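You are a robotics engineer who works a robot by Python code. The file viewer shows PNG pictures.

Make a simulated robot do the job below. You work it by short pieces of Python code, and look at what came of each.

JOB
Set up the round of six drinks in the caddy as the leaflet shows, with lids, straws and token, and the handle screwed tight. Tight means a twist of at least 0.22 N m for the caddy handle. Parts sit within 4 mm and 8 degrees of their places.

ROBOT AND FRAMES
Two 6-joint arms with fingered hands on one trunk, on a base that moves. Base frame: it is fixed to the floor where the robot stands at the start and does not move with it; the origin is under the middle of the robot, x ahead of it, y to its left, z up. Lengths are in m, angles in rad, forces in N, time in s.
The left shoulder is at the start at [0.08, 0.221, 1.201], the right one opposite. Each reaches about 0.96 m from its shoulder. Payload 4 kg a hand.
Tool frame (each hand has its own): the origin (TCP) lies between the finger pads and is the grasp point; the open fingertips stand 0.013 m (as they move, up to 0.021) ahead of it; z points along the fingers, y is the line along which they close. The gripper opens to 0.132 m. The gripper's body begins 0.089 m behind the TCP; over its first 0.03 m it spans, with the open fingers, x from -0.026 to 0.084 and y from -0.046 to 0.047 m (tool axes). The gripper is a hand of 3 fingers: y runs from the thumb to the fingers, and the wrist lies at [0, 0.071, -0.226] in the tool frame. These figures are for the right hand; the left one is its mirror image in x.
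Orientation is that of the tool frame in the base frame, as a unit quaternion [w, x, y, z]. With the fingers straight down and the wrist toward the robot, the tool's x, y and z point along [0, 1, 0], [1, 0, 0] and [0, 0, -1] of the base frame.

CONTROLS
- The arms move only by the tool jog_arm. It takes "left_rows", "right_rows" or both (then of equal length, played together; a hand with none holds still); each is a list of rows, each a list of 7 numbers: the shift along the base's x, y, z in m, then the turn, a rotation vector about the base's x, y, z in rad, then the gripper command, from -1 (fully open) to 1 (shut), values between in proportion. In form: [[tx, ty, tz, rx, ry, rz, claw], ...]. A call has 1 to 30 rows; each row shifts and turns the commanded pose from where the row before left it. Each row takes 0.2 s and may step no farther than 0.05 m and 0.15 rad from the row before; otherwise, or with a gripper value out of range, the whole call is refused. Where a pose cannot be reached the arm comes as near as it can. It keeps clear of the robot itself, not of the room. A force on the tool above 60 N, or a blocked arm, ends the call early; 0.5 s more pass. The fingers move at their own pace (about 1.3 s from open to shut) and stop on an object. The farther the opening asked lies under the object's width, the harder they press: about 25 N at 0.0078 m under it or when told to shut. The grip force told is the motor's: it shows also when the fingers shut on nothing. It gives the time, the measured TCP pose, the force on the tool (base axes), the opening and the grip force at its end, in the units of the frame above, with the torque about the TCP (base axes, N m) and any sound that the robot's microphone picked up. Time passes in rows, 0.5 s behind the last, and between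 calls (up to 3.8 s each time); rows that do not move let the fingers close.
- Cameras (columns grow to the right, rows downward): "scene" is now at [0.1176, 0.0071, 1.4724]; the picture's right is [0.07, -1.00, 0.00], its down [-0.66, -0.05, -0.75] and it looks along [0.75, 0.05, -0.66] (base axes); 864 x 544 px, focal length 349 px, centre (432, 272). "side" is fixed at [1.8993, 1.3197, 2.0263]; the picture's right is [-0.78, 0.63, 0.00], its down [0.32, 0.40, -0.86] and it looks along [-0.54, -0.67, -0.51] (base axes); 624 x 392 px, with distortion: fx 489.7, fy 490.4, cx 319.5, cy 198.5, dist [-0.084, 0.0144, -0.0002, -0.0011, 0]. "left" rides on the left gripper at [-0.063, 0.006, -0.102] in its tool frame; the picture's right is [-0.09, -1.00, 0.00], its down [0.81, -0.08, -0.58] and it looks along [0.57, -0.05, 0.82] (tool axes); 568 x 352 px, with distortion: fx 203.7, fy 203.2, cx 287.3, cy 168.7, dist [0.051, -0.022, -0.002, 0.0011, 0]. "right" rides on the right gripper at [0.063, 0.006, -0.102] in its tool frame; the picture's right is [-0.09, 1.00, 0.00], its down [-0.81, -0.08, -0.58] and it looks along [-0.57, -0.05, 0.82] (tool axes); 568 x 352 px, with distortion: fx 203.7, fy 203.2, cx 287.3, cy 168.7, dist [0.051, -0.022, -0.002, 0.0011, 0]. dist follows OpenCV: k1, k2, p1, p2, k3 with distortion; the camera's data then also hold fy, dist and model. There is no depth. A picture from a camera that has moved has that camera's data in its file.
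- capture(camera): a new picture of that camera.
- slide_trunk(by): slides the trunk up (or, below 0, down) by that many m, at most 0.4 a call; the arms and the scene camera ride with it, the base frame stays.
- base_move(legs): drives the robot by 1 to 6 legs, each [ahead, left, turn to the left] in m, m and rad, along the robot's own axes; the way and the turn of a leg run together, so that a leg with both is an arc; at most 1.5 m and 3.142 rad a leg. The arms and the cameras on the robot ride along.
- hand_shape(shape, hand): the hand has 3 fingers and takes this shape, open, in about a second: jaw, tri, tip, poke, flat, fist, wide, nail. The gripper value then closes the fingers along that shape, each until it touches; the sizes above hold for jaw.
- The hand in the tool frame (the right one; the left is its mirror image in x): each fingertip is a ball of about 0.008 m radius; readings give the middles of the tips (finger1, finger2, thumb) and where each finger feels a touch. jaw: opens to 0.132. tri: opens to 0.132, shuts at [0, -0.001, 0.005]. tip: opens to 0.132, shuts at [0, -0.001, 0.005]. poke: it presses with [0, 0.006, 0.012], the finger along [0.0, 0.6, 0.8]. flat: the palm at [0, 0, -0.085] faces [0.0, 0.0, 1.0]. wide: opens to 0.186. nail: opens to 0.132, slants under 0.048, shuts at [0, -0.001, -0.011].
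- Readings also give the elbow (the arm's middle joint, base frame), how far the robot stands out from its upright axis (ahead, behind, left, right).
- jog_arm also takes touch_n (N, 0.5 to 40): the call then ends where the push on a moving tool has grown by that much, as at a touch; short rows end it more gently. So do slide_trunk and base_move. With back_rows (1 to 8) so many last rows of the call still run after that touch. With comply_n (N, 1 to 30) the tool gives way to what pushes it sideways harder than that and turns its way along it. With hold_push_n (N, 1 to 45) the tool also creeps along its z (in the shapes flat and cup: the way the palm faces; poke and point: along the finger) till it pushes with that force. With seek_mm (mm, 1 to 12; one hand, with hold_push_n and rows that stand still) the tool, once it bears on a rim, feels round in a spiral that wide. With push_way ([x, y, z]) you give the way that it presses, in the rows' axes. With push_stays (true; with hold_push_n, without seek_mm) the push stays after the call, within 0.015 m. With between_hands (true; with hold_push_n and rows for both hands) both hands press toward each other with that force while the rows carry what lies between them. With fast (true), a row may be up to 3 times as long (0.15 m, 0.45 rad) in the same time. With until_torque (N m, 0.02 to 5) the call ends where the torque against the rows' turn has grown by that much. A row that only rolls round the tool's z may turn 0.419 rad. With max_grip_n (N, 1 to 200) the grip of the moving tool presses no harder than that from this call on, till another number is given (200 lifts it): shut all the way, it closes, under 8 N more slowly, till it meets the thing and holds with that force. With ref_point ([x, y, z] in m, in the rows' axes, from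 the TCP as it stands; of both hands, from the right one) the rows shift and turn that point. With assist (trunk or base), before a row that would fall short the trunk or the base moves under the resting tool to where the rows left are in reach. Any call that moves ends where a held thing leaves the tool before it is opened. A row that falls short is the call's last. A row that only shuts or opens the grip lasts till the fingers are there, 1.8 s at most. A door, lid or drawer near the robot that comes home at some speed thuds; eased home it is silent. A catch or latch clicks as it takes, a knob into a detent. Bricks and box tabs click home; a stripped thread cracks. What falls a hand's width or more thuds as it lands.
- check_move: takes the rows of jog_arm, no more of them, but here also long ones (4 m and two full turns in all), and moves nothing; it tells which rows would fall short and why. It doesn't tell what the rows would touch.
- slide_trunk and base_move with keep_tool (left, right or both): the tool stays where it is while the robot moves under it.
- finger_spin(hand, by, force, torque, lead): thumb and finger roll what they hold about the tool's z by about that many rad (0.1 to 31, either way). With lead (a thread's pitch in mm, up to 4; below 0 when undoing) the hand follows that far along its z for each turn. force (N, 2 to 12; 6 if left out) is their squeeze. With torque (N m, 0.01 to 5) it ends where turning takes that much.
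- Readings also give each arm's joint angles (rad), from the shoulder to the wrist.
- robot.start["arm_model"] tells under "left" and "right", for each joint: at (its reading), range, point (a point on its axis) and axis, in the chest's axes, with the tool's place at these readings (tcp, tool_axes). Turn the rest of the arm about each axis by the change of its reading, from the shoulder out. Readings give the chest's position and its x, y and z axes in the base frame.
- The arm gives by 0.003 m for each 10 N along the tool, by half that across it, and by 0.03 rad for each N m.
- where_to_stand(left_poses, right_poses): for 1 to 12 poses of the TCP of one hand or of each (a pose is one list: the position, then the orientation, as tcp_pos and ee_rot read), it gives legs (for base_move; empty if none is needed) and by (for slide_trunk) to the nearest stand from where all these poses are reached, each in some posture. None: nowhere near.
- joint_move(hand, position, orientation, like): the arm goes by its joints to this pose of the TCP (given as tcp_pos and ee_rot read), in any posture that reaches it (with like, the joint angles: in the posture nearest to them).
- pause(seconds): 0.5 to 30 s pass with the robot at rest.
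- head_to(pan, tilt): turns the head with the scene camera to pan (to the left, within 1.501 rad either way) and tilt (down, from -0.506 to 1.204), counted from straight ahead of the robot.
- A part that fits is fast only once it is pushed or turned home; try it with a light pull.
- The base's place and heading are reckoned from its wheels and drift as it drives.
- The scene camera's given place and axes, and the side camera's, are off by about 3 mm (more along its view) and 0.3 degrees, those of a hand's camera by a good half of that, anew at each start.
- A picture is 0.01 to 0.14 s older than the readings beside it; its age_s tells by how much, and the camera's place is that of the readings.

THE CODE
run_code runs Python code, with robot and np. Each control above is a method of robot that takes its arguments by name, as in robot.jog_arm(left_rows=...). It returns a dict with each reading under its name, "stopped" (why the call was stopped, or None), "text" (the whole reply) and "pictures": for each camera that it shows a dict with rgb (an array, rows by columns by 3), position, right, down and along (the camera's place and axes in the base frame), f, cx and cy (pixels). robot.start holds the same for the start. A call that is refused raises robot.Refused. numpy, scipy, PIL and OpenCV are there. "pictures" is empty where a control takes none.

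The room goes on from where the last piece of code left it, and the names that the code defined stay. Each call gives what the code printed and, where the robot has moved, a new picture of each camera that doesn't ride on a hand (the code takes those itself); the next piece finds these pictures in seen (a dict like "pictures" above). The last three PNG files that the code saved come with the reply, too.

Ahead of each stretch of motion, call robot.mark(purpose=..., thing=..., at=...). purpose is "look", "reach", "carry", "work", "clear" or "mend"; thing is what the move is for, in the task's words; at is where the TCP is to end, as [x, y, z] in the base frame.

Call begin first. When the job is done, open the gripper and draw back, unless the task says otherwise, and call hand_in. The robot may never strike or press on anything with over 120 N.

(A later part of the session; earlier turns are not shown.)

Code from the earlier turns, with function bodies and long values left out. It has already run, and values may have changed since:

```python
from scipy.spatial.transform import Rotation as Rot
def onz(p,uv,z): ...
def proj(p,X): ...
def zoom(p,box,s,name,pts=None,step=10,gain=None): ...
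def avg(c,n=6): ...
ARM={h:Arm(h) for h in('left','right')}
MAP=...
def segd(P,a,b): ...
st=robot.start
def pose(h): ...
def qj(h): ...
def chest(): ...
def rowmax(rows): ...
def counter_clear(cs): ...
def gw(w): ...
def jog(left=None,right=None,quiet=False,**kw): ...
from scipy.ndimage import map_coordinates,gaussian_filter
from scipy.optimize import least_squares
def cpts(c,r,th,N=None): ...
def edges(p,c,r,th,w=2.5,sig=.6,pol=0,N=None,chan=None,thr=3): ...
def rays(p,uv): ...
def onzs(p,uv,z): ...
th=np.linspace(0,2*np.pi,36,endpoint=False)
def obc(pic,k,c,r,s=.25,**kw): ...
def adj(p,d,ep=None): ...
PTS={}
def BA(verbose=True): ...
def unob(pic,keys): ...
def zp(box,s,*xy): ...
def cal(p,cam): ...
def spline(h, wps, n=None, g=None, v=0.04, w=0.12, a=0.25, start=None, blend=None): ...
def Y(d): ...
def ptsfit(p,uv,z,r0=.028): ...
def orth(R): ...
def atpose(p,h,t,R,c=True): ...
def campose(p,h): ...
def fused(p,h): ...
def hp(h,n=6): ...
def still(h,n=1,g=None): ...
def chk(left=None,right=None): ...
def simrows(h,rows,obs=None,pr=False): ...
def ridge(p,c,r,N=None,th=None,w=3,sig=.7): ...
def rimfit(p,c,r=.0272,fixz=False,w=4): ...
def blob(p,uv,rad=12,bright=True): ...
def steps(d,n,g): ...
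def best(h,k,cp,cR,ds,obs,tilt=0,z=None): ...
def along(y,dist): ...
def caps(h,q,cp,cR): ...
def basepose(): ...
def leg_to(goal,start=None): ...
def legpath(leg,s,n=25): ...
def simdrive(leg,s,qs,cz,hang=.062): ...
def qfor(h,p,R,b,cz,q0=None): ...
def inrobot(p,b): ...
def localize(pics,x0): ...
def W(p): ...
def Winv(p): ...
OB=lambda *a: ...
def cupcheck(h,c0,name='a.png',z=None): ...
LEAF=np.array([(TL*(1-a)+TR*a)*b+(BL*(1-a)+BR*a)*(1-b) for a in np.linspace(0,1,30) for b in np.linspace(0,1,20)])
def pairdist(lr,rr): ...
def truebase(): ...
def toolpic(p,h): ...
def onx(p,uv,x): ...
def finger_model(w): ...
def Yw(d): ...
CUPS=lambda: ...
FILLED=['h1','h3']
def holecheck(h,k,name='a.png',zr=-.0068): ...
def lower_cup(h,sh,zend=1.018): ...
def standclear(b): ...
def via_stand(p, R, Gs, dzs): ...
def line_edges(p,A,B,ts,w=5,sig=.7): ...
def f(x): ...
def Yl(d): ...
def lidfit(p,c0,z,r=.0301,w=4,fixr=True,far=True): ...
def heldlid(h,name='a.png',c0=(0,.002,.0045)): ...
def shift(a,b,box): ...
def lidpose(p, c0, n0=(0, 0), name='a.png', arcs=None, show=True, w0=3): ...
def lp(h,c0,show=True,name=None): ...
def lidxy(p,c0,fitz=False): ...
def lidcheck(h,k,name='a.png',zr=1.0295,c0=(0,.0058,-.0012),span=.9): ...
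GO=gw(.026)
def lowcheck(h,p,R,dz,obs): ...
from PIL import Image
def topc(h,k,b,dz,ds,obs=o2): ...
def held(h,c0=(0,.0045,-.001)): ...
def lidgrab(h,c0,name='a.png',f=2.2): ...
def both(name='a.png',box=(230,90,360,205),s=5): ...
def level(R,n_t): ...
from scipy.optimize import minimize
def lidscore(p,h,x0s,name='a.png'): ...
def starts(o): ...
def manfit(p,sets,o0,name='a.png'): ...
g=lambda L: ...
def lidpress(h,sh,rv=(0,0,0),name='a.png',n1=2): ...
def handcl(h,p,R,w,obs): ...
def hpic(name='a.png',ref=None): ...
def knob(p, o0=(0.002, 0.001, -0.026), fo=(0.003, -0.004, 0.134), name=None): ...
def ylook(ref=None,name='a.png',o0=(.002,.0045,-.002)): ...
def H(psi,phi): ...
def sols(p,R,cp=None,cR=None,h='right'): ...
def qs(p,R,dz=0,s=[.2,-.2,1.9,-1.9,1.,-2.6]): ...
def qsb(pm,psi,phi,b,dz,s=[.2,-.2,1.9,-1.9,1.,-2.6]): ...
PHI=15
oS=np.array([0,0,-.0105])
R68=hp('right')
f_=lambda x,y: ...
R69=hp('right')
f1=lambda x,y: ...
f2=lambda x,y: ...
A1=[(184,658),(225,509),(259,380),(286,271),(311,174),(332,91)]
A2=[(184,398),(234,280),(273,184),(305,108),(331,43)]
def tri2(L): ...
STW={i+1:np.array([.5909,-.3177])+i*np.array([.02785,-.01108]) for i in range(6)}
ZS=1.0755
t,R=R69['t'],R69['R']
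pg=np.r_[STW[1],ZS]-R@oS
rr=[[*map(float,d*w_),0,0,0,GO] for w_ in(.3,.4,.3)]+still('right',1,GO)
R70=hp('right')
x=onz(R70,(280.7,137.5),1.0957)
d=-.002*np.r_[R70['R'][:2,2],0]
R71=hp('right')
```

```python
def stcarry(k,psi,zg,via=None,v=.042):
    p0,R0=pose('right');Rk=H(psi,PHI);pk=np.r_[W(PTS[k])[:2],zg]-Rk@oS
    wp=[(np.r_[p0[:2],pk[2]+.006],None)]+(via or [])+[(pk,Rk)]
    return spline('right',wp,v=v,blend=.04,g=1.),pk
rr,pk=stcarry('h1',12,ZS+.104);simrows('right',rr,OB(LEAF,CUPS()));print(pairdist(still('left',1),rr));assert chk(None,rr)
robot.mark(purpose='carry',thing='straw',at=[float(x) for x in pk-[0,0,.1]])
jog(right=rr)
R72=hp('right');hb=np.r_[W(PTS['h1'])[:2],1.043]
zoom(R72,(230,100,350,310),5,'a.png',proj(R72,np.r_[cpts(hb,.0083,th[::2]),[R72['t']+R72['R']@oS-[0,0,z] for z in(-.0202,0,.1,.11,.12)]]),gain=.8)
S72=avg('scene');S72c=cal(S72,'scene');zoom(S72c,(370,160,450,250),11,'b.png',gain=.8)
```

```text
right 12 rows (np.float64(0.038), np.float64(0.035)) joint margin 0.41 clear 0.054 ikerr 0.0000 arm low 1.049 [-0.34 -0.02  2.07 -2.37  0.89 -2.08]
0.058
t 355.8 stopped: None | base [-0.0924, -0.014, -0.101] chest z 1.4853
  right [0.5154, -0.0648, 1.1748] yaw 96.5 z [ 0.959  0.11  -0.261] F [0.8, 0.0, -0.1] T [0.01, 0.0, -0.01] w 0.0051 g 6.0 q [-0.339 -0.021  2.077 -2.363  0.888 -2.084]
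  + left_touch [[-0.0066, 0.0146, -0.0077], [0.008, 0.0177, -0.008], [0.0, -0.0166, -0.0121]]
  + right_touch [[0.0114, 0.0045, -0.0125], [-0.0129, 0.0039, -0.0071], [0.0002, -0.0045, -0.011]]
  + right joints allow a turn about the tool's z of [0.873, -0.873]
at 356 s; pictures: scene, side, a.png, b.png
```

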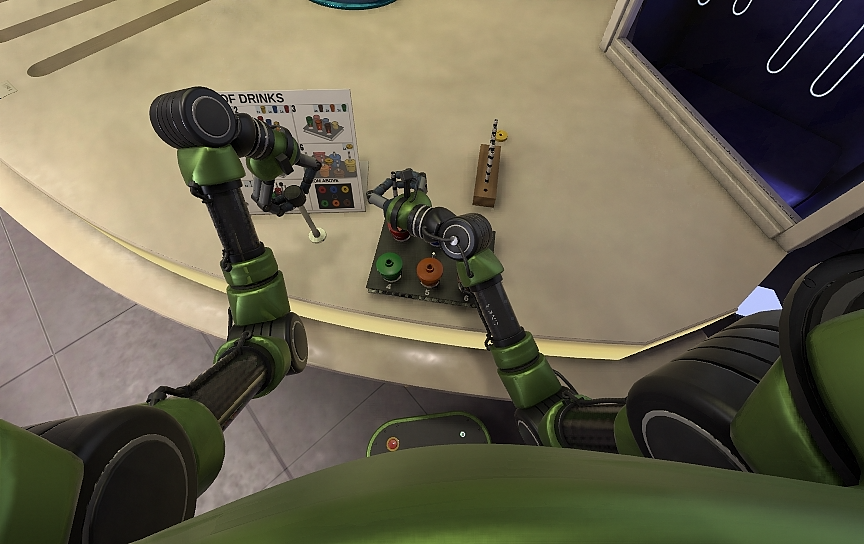

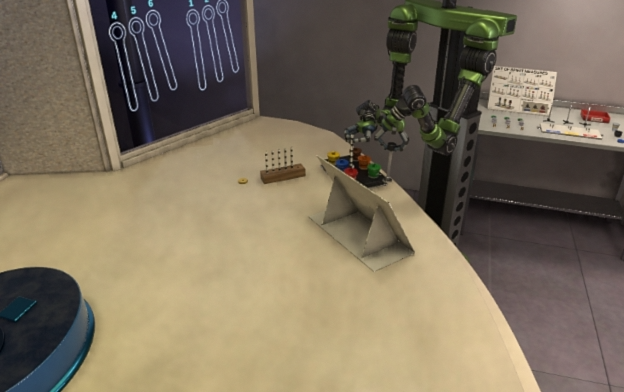

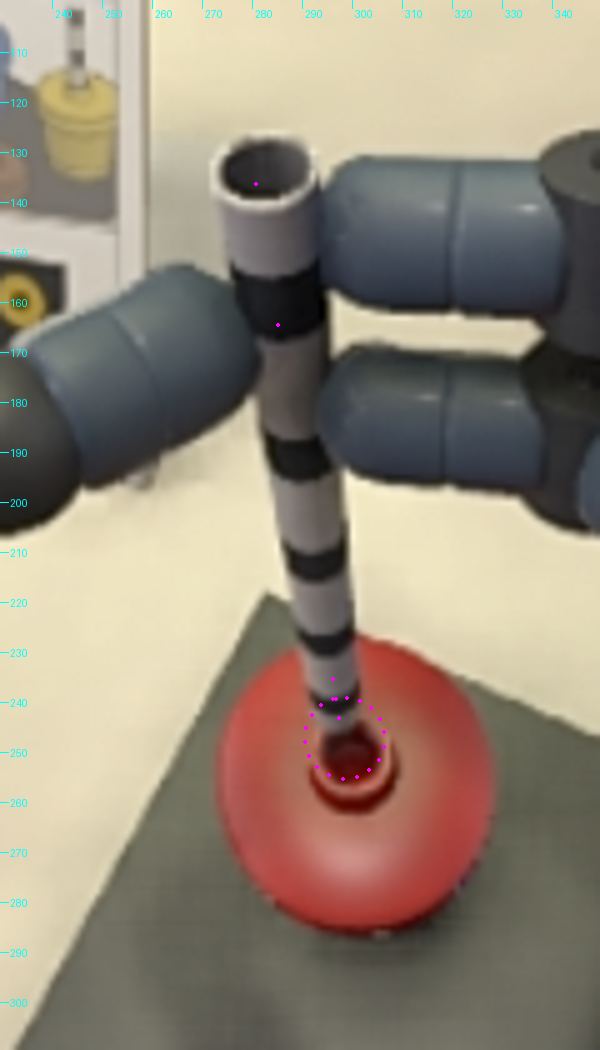

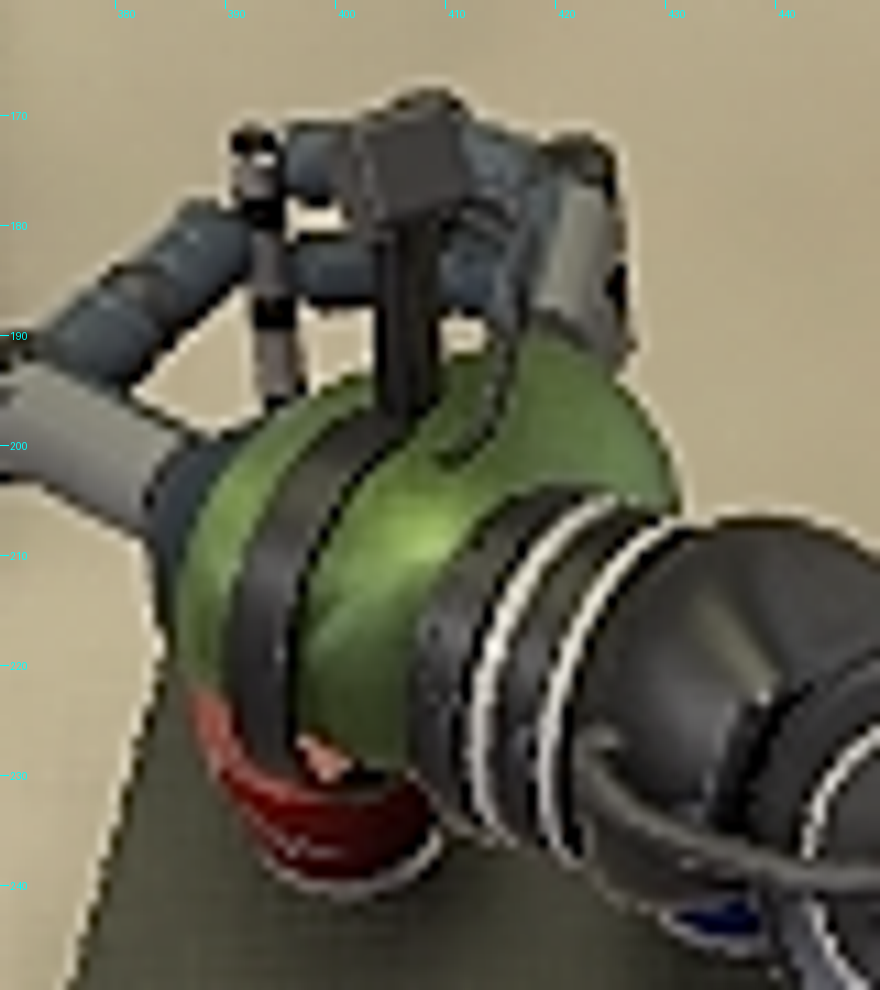

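```python
RS=.0045
def prof(p,top,ax,s):
    c=top+ax*s[:,None];v=p['position']-c;v-=np.outer(v@ax,ax);v/=np.linalg.norm(v,axis=1)[:,None];w=np.cross(ax,v);g=p['rgb'].astype(float).mean(2)
    return np.mean([map_coordinates(g,proj(p,c+RS*(np.cos(a)*v+np.sin(a)*w)).T[::-1],order=1) for a in(-.3,0,.3)],0)
def pedges(s,I,thr=.25):
    d=np.gradient(gaussian_filter(np.log(I+10),3));o=[]
    for i in range(2,len(d)-2):
        if abs(d[i])>abs(d[i-1]) and abs(d[i])>=abs(d[i+1]) and abs(d[i])>thr*np.abs(d).max():o.append((round(float(s[i]),4),int(np.sign(d[i]))))
    return o
s_=np.arange(.002,.15,.0002);dn=np.array([0,0,-1.])
for p,uv in((R70,(280.7,137.5)),(R69,f2(184,398))):
    x=onz(p,uv,1.0957);print(pedges(s_[s_<.105],prof(p,x,dn,s_[s_<.105])))
x=R72['t']+R72['R']@(R71['R'].T@(onz(R71,(283.2,133.2),1.0957)-R71['t']));print(x,proj(R72,x))
print(pedges(s_,prof(R72,x,dn,s_),.15))
L72=hp('left');zoom(L72,(284,100,568,352),4,'a.png',proj(L72,np.r_[cpts(hb,.0083,th[::2]),[x+dn*z for z in(0,.1,.12,.14)]]),gain=.8,step=20)
zoom(R72,(280,215,320,270),18,'b.png',gain=.7,step=5)
```

```text
[(0.0098, -1), (0.019, 1), (0.038, -1), (0.047, 1), (0.0664, -1), (0.0748, 1), (0.095, -1), (0.1028, 1)]
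[(0.0098, -1), (0.019, 1), (0.0382, -1), (0.0474, 1), (0.0668, -1), (0.0754, 1), (0.0958, -1), (0.1038, 1)]
[ 0.5059 -0.0678  1.1996] [[283.2 133.2]]
[(0.01, -1), (0.0194, 1), (0.038, -1), (0.0466, 1), (0.0662, -1), (0.0738, 1), (0.0932, -1), (0.1006, 1), (0.1212, -1), (0.1276, 1), (0.1384, -1)]
at 356 s; pictures: a.png, b.png
```

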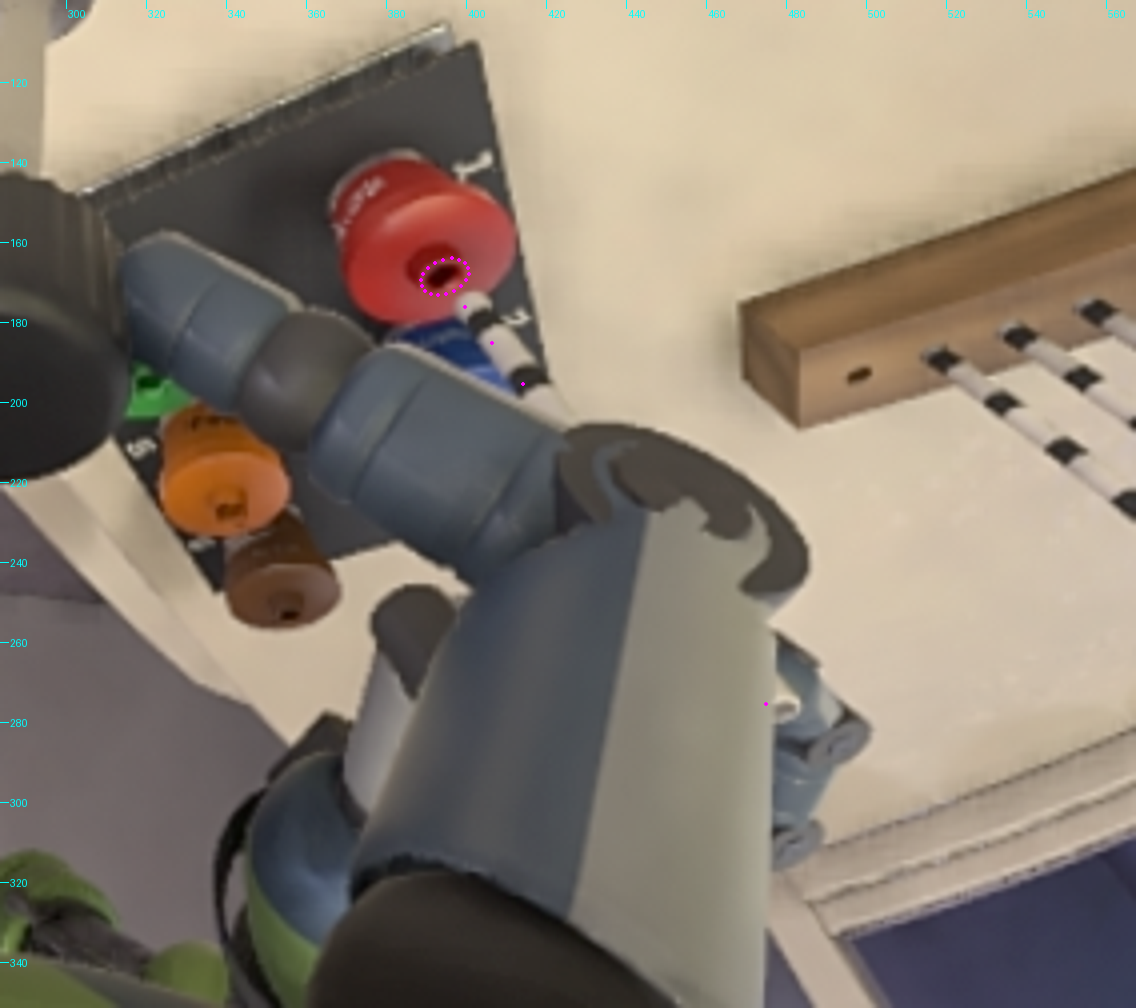

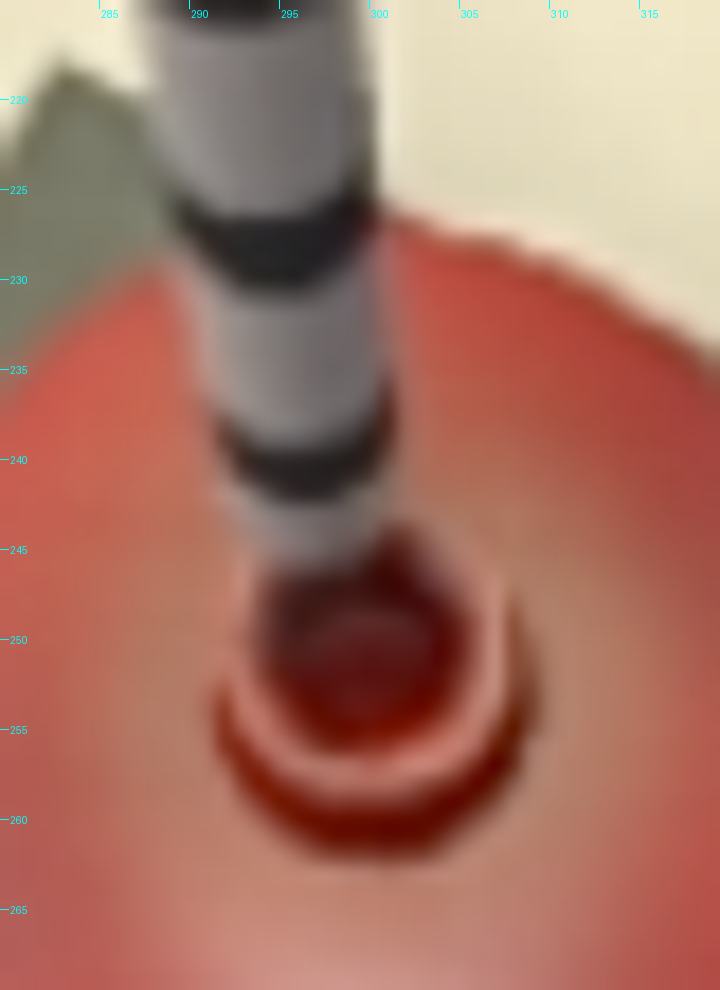

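```python
def strawfit(p,top0,ax0=(0,0)):
    g=np.log(gaussian_filter(p['rgb'].astype(float).mean(2),.5)+15)
    an=np.arcsin(np.linspace(-.93,.93,11));Sd=np.concatenate([k*.028+np.linspace(.0108,.018,5) for k in range(5)]);Sl=np.concatenate([k*.028+np.r_[np.linspace(.003,.0088,4),np.linspace(.020,.026,4)] for k in range(5)])
    def grid(top,ax,S):
        c=top+ax*S[:,None];v=p['position']-c;v-=np.outer(v@ax,ax);v/=np.linalg.norm(v,axis=1)[:,None];w=np.cross(ax,v)
        return (c[:,None]+RS*(np.cos(an)[None,:,None]*v[:,None]+np.sin(an)[None,:,None]*w[:,None])).reshape(-1,3)
    def mk(x):
        top=top0+np.r_[x[:2],0]/1000;ax=np.r_[(x[2:]-x[:2])/140,-1];return top,ax/np.linalg.norm(ax)
    def f(x):
        top,ax=mk(x);I=lambda S:map_coordinates(g,proj(p,grid(top,ax,S)).T[::-1],order=1).mean()
        return I(Sd)-.7*I(Sl)
    b=min((minimize(f,x0,method='Nelder-Mead',options=dict(initial_simplex=np.r_[[x0],x0+np.eye(4)*.8],xatol=.02,fatol=1e-5)) for x0 in[np.r_[0,0,ax0[0]*140+a,ax0[1]*140+b_] for a,b_ in((0,0),(3,0),(-3,0),(0,3),(0,-3))]),key=lambda s:s.fun)
    top,ax=mk(b.x);return top,ax,top+.14*ax,b.fun
def lidon(p,k,z=1.0335,fitz=True,c0=None):
    x=np.r_[W(PTS[k])[:2] if c0 is None else c0[:2],z];cam=p['position']-x;a=np.arctan2(cam[1],cam[0])
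    arcs=[(.0301,-.0083,np.linspace(-.9,.9,21)),(.0301,0,np.r_[np.linspace(1.35,2.6,14),-np.linspace(1.35,2.6,14)])]
    for it in range(3):
        E=[edges(p,x+[0,0,dz],r,a+t,w=4 if it==0 else 1.5,thr=5) for r,dz,t in arcs]
        f=lambda u:np.concatenate([(np.linalg.norm(onzs(p,e,(u[2] if fitz else z)+dz)[:,:2]-u[:2],axis=1)-r)*1000 for e,(r,dz,t) in zip(E,arcs) if len(e)])
        s=least_squares(f,x,loss='cauchy',f_scale=.2,x_scale=.001);x[:2]=s.x[:2]
        if fitz:x[2]=s.x[2]
    return x,round(float(np.median(np.abs(s.fun))),2),[len(e) for e in E]
def bosson(p,c,z=1.0433):
    # bright flat ring on top of the boss against its dark hole
    g=gaussian_filter(p['rgb'].astype(float).sum(2),.5);cam=p['position']-c;a=np.arctan2(cam[1],cam[0])+np.linspace(-2.3,2.3,40)
    def f(u):
        q=np.r_[u/1000+c[:2],z];I=lambda r:map_coordinates(g,proj(p,cpts(q,r,a)).T[::-1],order=1).mean()
        return (I(.0048)+I(.0055))/2-(I(.0070)+I(.0076))/2
    s=minimize(f,[0,0],method='Nelder-Mead',options=dict(initial_simplex=[[0,0],[.8,0],[0,.8]],xatol=.02));return np.r_[s.x/1000+c[:2],z]
TOPT=R71['R'].T@(onz(R71,(283.2,133.2),1.0957)-R71['t']);print(TOPT)
def stcheck(k,name='a.png',p=None):
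    p=p or hp('right');top,ax,tip,sc=strawfit(p,p['t']+p['R']@TOPT)
    c1=lidon(p,k);c,m,n=lidon(p,k,fitz=False);hb=bosson(p,c)
    print('top',top,'axis',ax,'tip',tip,'%.2f'%sc);print('lid',c,m,n,'free z',c1[0],'boss',hb,'map',W(PTS[k])[:2],'shift',(c[:2]-tip[:2]),(hb[:2]-tip[:2]))
    u,v=proj(p,hb)[0].astype(int)
    zoom(p,(u-45,v-60,u+45,v+45),9,name,proj(p,np.r_[cpts(c,.0301,th),cpts(hb,.0083,th[::2]),cpts(tip,RS,th[::3]),cpts(top+ax*.1218,RS,th[::3])]),gain=.7);return p,top,ax,tip,c,hb
print('rack check',strawfit(R71,onz(R71,(283.2,133.2),1.0957)))
_,top,ax,tip,c,hb=stcheck('h1',p=R72)
cl,m,n=lidon(L72,'h1',fitz=False);print('left cam lid',cl,m,n)
zoom(L72,(365,145,435,215),13,'b.png',proj(L72,np.r_[cpts(hb,.0083,th[::2]),cpts(tip,RS,th[::3]),cpts(c,.0301,th)]),gain=.8)
```

```text
[ 0.0209  0.0012 -0.0157]
rack check (array([ 0.5897, -0.3191,  1.0957]), array([-0.0104,  0.0127, -0.9999]), array([ 0.5882, -0.3173,  0.9557]), np.float64(0.6941456725092565))
top [ 0.5054 -0.0675  1.1996] axis [ 0.0083  0.009  -0.9999] tip [ 0.5065 -0.0663  1.0596] 0.58
lid [ 0.5051 -0.0678  1.0335] 0.36 [21, 17] free z [ 0.5064 -0.0678  1.0263] boss [ 0.5036 -0.0683  1.0433] map [ 0.5067 -0.0668] shift [-0.0014 -0.0015] [-0.0029 -0.002 ]
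left cam lid [ 0.5063 -0.0654  1.0335] 0.32 [13, 26]
at 356 s; pictures: a.png, b.png
```

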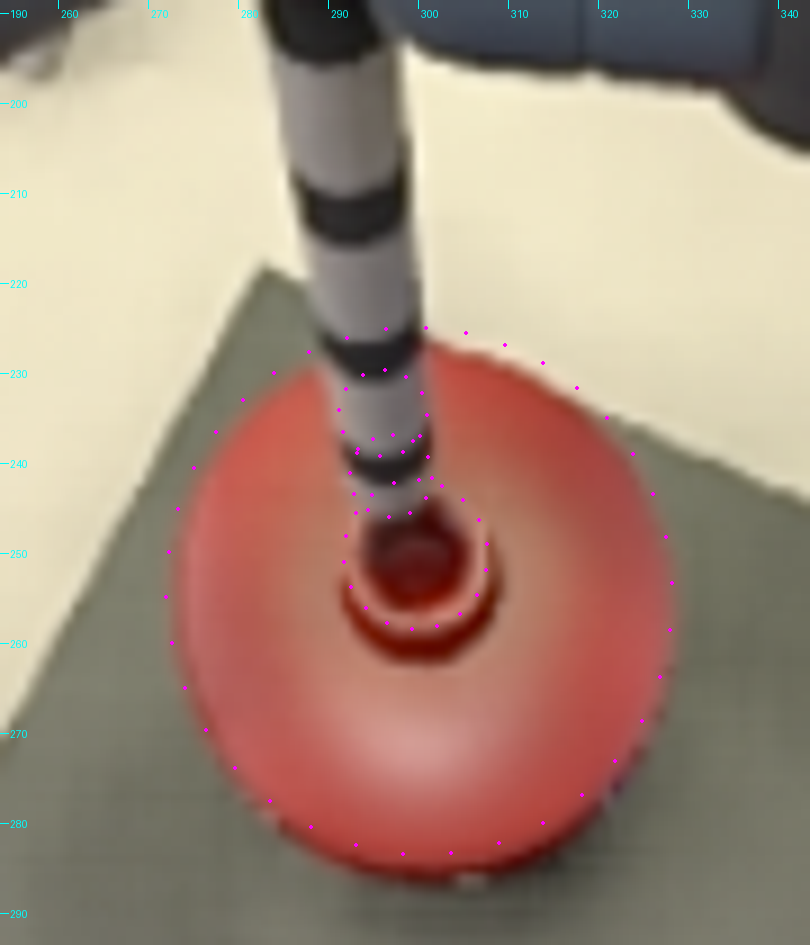

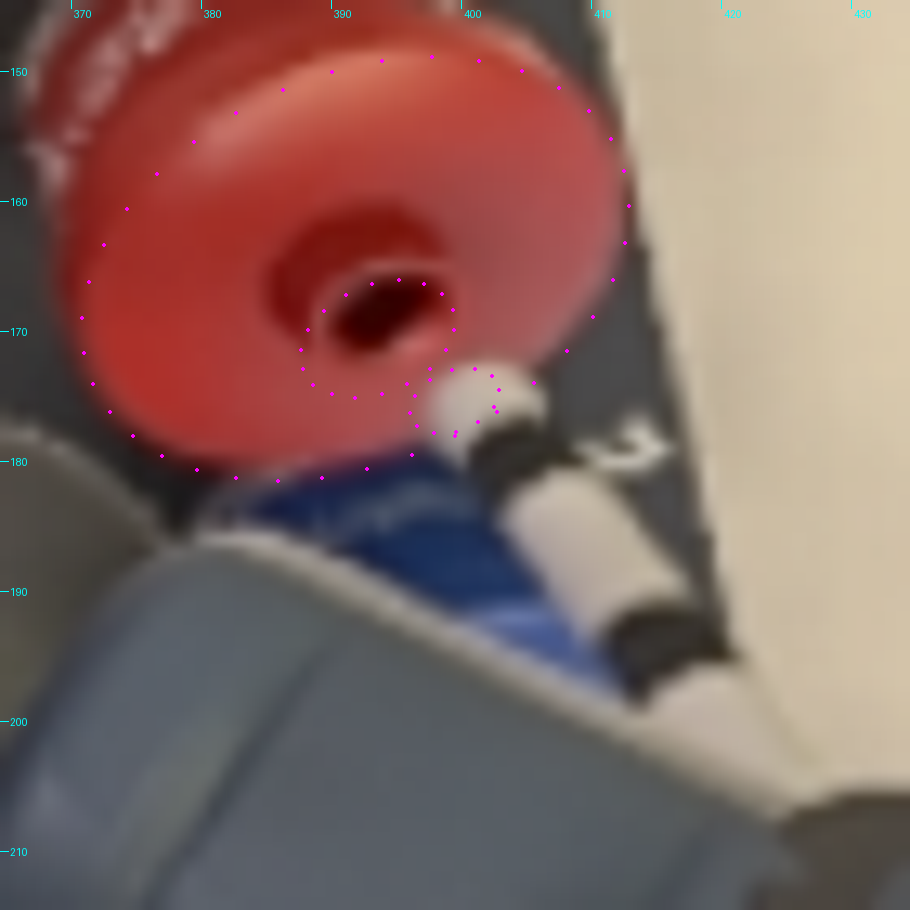

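```python
def stinsert(sh,ztip,rv=(0,0,0),zend=.9556,zslow=.9856,name='a.png'):
    a=ztip-1.0476;n=max(1,int(np.ceil((zslow-zend)/.0025)));m=1.0356-zslow
    rows=[[sh[0],sh[1],-a*.5,*rv,1.],[0,0,-a*.5,0,0,0,1.]]+steps([0,0,-.012],4,1.)+steps([0,0,-m],2,1.)+steps([0,0,-(zslow-zend)],n,1.)
    z0=pose('right')[0][2];r=jog(right=[list(map(float,x)) for x in rows],touch_n=2.5)
    p=hp('right');print('tip z by the arm %.4f'%(ztip+p['t'][2]-z0),'heard',r.get('heard'))
    zoom(p,(225,105,355,275),5.5,name,proj(p,np.array([p['t']+p['R']@TOPT])),gain=.7);return p
robot.mark(purpose='carry',thing='straw',at=[.5127,-.0668,1.075])
R73=stinsert([-.0027,-.002],tip[2])
```

```text
t 362.2 stopped: stopped in row 21 (right hand): the force on the tool changed by as much as was asked; the commanded pose now lies on the row's line, as far along as the tool got | base [-0.0924, -0.014, -0.101] chest z 1.4852
  right [0.5146, -0.0691, 1.0783] yaw 96.4 z [ 0.959  0.108 -0.261] F [-0.2, 0.4, -0.1] T [-0.01, 0.0, -0.02] w 0.005 g 6.0 q [-0.33  -0.089  1.855 -2.136  0.71  -2.403]
  + left_touch [[-0.0069, 0.0141, -0.008], [0.0077, 0.0181, -0.0079], [-0.0002, -0.0173, -0.0121]]
  + right_touch [[0.0106, 0.0049, -0.012], [-0.0124, 0.0035, -0.0047], [0.0002, -0.0049, -0.0101]]
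  + right joints allow a turn about the tool's z of [0.873, -0.873]
  + stopped in row 21 (right hand) the force on the tool changed by as much as was asked; the commanded pose now lies on the row's line, as far along as the tool got
tip z by the arm 0.9619 heard None
at 362 s; pictures: scene, side, a.png
```

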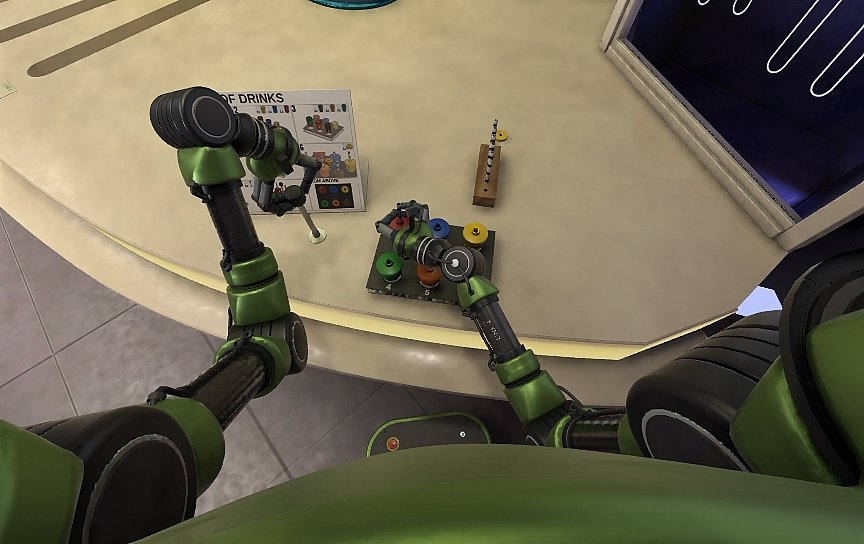

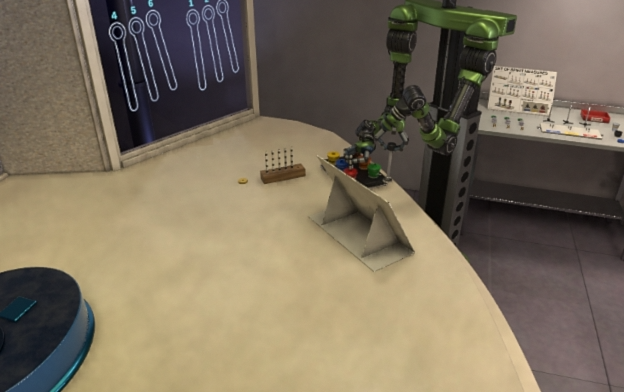

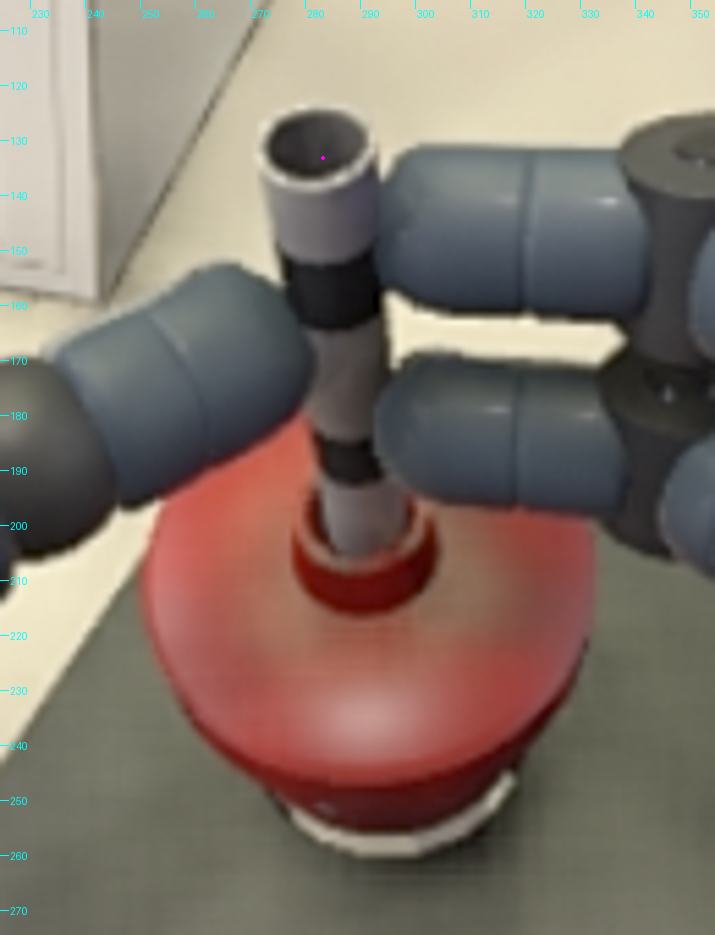

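```python
def topfit(p,c0,z):
    # bright ring of the straw's top against its dark bore
    g=gaussian_filter(p['rgb'].astype(float).sum(2),.5);a=np.linspace(0,2*np.pi,32,endpoint=False)
    def f(u):
        q=np.r_[u/1000+c0[:2],z];I=lambda r:map_coordinates(g,proj(p,cpts(q,r,a)).T[::-1],order=1).mean()
        return (I(.0022)+I(.0029))/2-I(.004)
    s=min((minimize(f,x0,method='Nelder-Mead',options=dict(initial_simplex=np.r_[[x0],x0+np.eye(2)*.8],xatol=.02)) for x0 in np.array([[0,0],[2,0],[-2,0],[0,2],[0,-2.]])),key=lambda s:s.fun);return np.r_[s.x/1000+c0[:2],z]
def stseat(p,k,ztop=1.1025,name='a.png'):
    t0=p['t']+p['R']@TOPT;top=topfit(p,t0,ztop)
    x=np.r_[W(PTS[k])[:2],1.0335];cam=p['position']-x;a=np.arctan2(cam[1],cam[0])
    for it in range(3):
        e=edges(p,x,.0298,a+np.linspace(-1.65,1.65,40),w=5 if it==0 else 1.5,thr=5)
        s=least_squares(lambda u:(np.linalg.norm(onzs(p,e,u[2])[:,:2]-u[:2],axis=1)-.0298)*1000,x,loss='cauchy',f_scale=.2,x_scale=.001) if it==2 else None
        s1=least_squares(lambda u:(np.linalg.norm(onzs(p,e,x[2])[:,:2]-u,axis=1)-.0298)*1000,x[:2],loss='cauchy',f_scale=.2,x_scale=.001);x[:2]=s1.x
    print('top',top,'(held:',t0,') lid',x,'free',s.x,'top-lid',top[:2]-x[:2])
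    zoom(p,(235,110,345,265),6,name,proj(p,np.r_[cpts(x,.0298,th),cpts(x+[0,0,.0098],.0083,th[::2]),cpts(top,RS,th[::3]),cpts(np.r_[x[:2],ztop],RS,th[::6])]),gain=.7);return top,x
stseat(R73,'h1')
L73=hp('left');zoom(L73,(365,145,445,225),11,'b.png',proj(L73,np.array([np.r_[cl[:2],z] for z in np.arange(1.043,1.103,.005)])),gain=.8)
```

```text
top [ 0.5047 -0.0705  1.1025] (held: [ 0.5037 -0.0722  1.1014] ) lid [ 0.5046 -0.0704  1.0335] free [ 0.5054 -0.0703  1.031 ] top-lid [ 0.0001 -0.0001]
at 362 s; pictures: a.png, b.png
```

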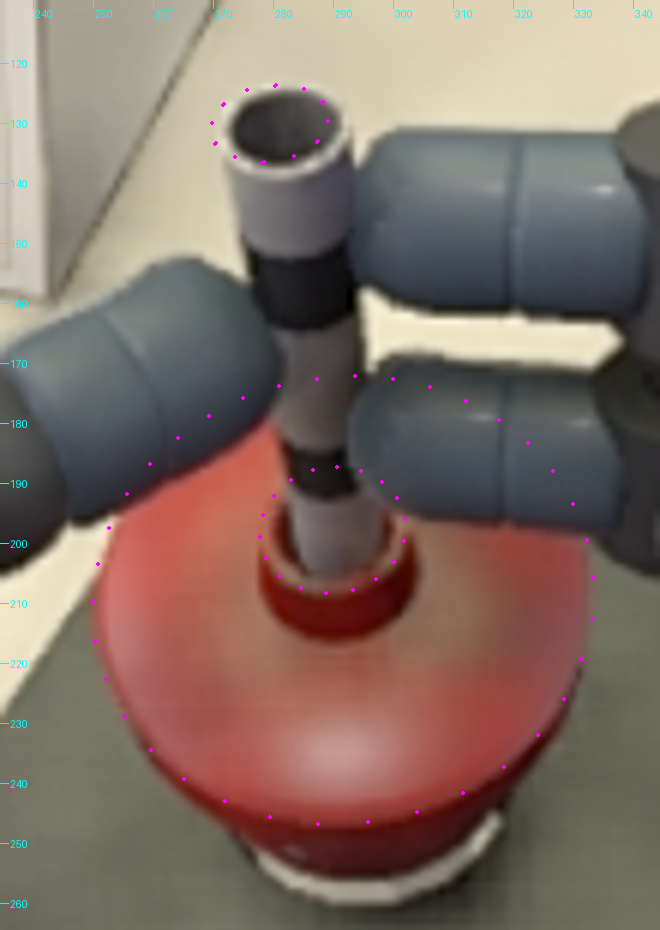

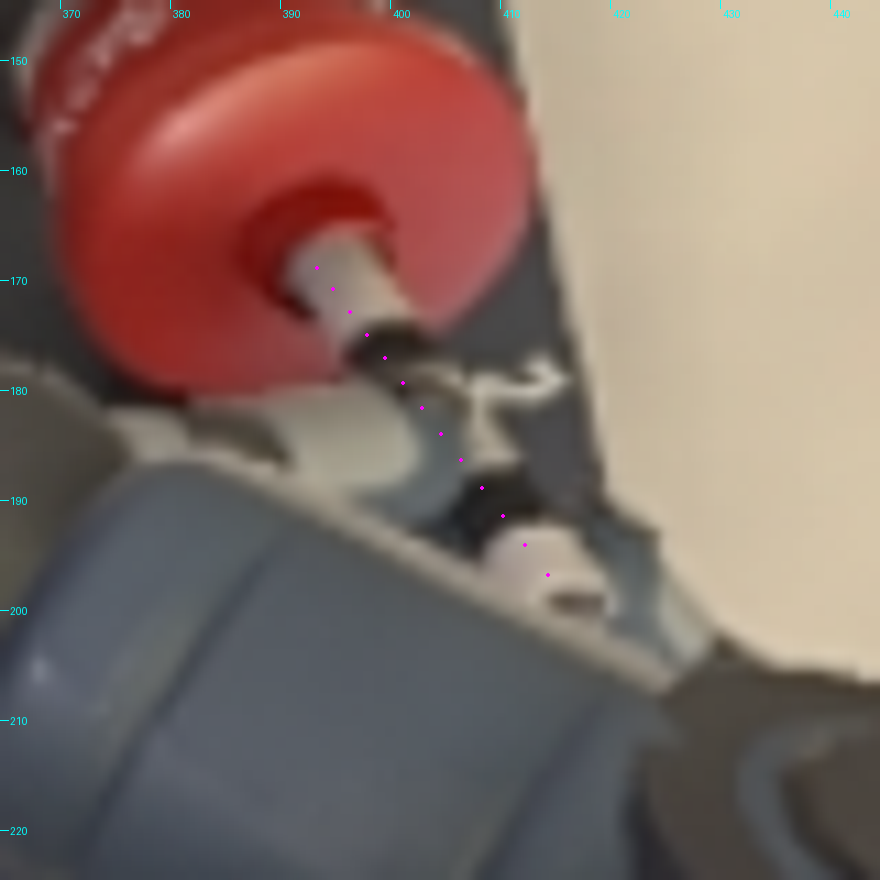

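```python
DONE=['h1'];LEFTS=[2,3,4,5,6]
def sobs(skip=None,skipk=None):
    o=[np.r_[W(PTS[k])[:2],z] for k in DONE if k!=skipk for z in np.arange(1.045,1.104,.008)]+[np.r_[STW[i],z] for i in LEFTS if i!=skip for z in np.arange(1.0,1.097,.008)]
    return np.array(o).reshape(-1,3)
def nailcaps(p,R,w=.021):
    P_=lambda v:p+R@np.array(v)
    o=[(P_([0,-w,-.012]),P_([0,-w-.042,-.05]),.0095),(P_([0,-w-.042,-.05]),P_([0,-.025,-.1]),.013)]
    for x in(.012,-.012):o+=[(P_([x,w,-.011]),P_([x,w+.02,-.013]),.009),(P_([x,w+.02,-.013]),P_([x,w+.042,-.036]),.011),(P_([x,w+.042,-.036]),P_([x,.025,-.095]),.012)]
    return o
def simst(rows,carry=False,skip=None,skipk=None,w=.021):
    cp,cR=chest();p,R=pose('right');q=qj('right');so=sobs(skip,skipk);lids=np.r_[W(CUPS())+[0,0,.004],[np.r_[W(PTS[k])[:2],1.043] for k in FILLED]];m=[9,9,9,9];mm=9
    for r in rows:
        for _ in range(2):
            p=p+np.array(r[:3])/2;R=Rot.from_rotvec(np.array(r[3:6])/2).as_matrix()@R;q,e=ARM['right'].ik(cR.T@(p-cp),cR.T@R,q);assert e<1e-3
            cs=caps('right',q,cp,cR)+nailcaps(p,R,w);mm=min(mm,ARM['right'].margin(q).min(),abs(q[4])-.2)
            if len(so):m[0]=min(m[0],min(segd(so,a,b)-rr for a,b,rr in cs)-RS)
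            m[1]=min(m[1],min(segd(lids,a,b)-rr for a,b,rr in cs))
            if carry and len(so):t_=p+R@TOPT;m[2]=min(m[2],segd(so,t_,t_-[0,0,.14])-2*RS)
            m[3]=min(m[3],counter_clear(cs[:6]))
    print(len(rows),'rows',np.round(rowmax(rows),3),'hand-straws %.3f hand-lids %.3f carried %.3f counter %.3f'%tuple(m),'joint margin %.2f'%mm,'left arm',pairdist(still('left',1),rows))
    return m
def streach(i,psi,up,back=.035):
    p0,R0=pose('right');Rk=H(psi,PHI);pg=np.r_[STW[i],ZS]-Rk@oS;f0=np.r_[R0[:2,2],0]/np.hypot(*R0[:2,2]);f1_=np.r_[Rk[:2,2],0]/np.hypot(*Rk[:2,2])
    wp=[(p0-back*f0+[0,0,up],None),(pg-.05*f1_+[0,0,up*.9],Rk)]+([(pg-.018*f1_,None)] if up>.03 else [])+[(pg,None)]
    return spline('right',wp,v=.044,blend=.03,g=GO,a=.28),pg
rr,pg=streach(2,-2,.015,.045);simst(rr,skip=2);assert chk(None,rr)
```

```text
12 rows [0.039 0.035] hand-straws 0.006 hand-lids 0.026 carried 9.000 counter 0.126 joint margin 0.35 left arm 0.11
at 362 s; pictures: scene, side
```

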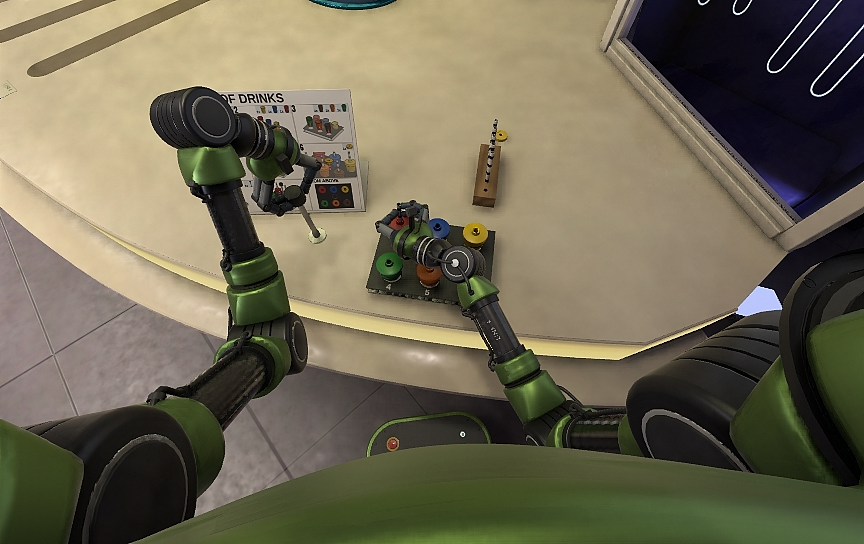

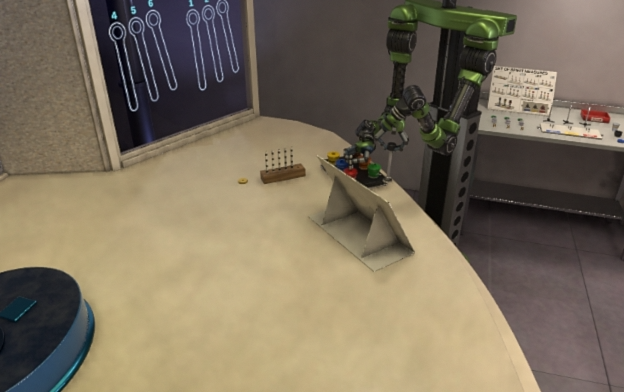

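```python
def streach(i,psi,up,back=.05,short=.016):
    p0,R0=pose('right');Rk=H(psi,PHI);f0=np.r_[R0[:2,2],0]/np.hypot(*R0[:2,2]);f1_=np.r_[Rk[:2,2],0]/np.hypot(*Rk[:2,2]);pg=np.r_[STW[i],ZS]-Rk@oS
    wp=[(p0-back*f0+[0,0,up],None),(pg-.06*f1_+[0,0,up*.9],Rk),(pg-short*f1_,None)]
    return spline('right',wp,v=.044,blend=.025,g=GO,a=.28),pg
def stgrab(i,name='a.png'):
    global TOPT
    p=hp('right');top=topfit(p,np.r_[STW[i],1.0957],1.0957);print('straw',i,top,'expected',STW[i])
    assert np.linalg.norm(top[:2]-STW[i])<.004
    d=np.r_[top[:2],ZS]-p['R']@np.array([0,0,-.0103])-p['t'];print('step',d)
    a=zoom(p,(240,70,340,240),4.5,None,proj(p,cpts(top,RS,th[::3])),gain=.8)
    jog(right=[[*map(float,d*.55),0,0,0,GO],[*map(float,d*.45),0,0,0,GO]]+still('right',2,1.),max_grip_n=6)
    p=hp('right');top=topfit(p,top,1.0957);TOPT=p['R'].T@(top-p['t']);print('top in tool',TOPT)
    b_=zoom(p,(240,70,340,240),4.5,None,proj(p,cpts(top,RS,th[::3])),gain=.8)
    im=Image.new('RGB',(a.width*2,a.height));im.paste(a,(0,0));im.paste(b_,(a.width,0));im.save(name);LEFTS.remove(i);return p
rr,pg=streach(2,-2,.015);simst(rr,skip=2);assert chk(None,rr)
robot.mark(purpose='clear',thing='straw',at=[float(x) for x in pose('right')[0]+[-.05,0,.015]])
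jog(right=still('right',1,GO),quiet=True)
robot.mark(purpose='reach',thing='straw',at=[float(x) for x in pg])
jog(right=rr)
R74=stgrab(2)
L74=hp('left');zoom(L74,(365,145,445,225),11,'b.png',proj(L74,np.array([np.r_[cl[:2],z] for z in np.arange(1.043,1.103,.005)])),gain=.8)
```

```text
12 rows [0.038 0.035] hand-straws 0.006 hand-lids 0.026 carried 9.000 counter 0.126 joint margin 0.37 left arm 0.111
t 366.6 stopped: None | base [-0.0924, -0.014, -0.101] chest z 1.485
  right [0.6124, -0.3268, 1.0718] yaw 82.3 z [ 0.957 -0.13  -0.26 ] F [-0.1, 0.5, 0.2] T [0.02, 0.01, 0.02] w 0.0252 g 0.1 q [ 0.19   0.148  1.571 -1.939  0.934 -2.628]
  + left_touch [[-0.0072, 0.0129, -0.0086], [0.0074, 0.0184, -0.0086], [-0.0005, -0.0168, -0.012]]
  + right joints allow a turn about the tool's z of [1.396, -1.047]
straw 2 [ 0.6191 -0.3277  1.0957] expected [ 0.6188 -0.3288]
step [ 0.0177 -0.002   0.0002]
t 368.9 stopped: None | base [-0.0924, -0.014, -0.101] chest z 1.485
  right [0.629, -0.329, 1.0732] yaw 82.3 z [ 0.957 -0.13  -0.26 ] F [-0.1, 0.0, 0.2] T [0.02, 0.03, 0.0] w 0.0056 g 6.2 q [ 0.183  0.197  1.51  -1.934  0.923 -2.639]
  + left_mean force [0.02, 0.21, -1.09]
  + left_touch [[-0.0067, 0.0141, -0.008], [0.0081, 0.0185, -0.0085], [0.0002, -0.017, -0.0132]]
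  + right_mean force [-0.03, 0.1, -0.03]
  + right_touch [[0.0113, 0.0054, -0.0119], [-0.0113, 0.0049, -0.0088], [-0.0001, -0.0036, -0.0111]]
  + right joints allow a turn about the tool's z of [1.396, -1.047]
top in tool [ 0.0191  0.0003 -0.0161]
at 369 s; pictures: scene, side, a.png, b.png
```

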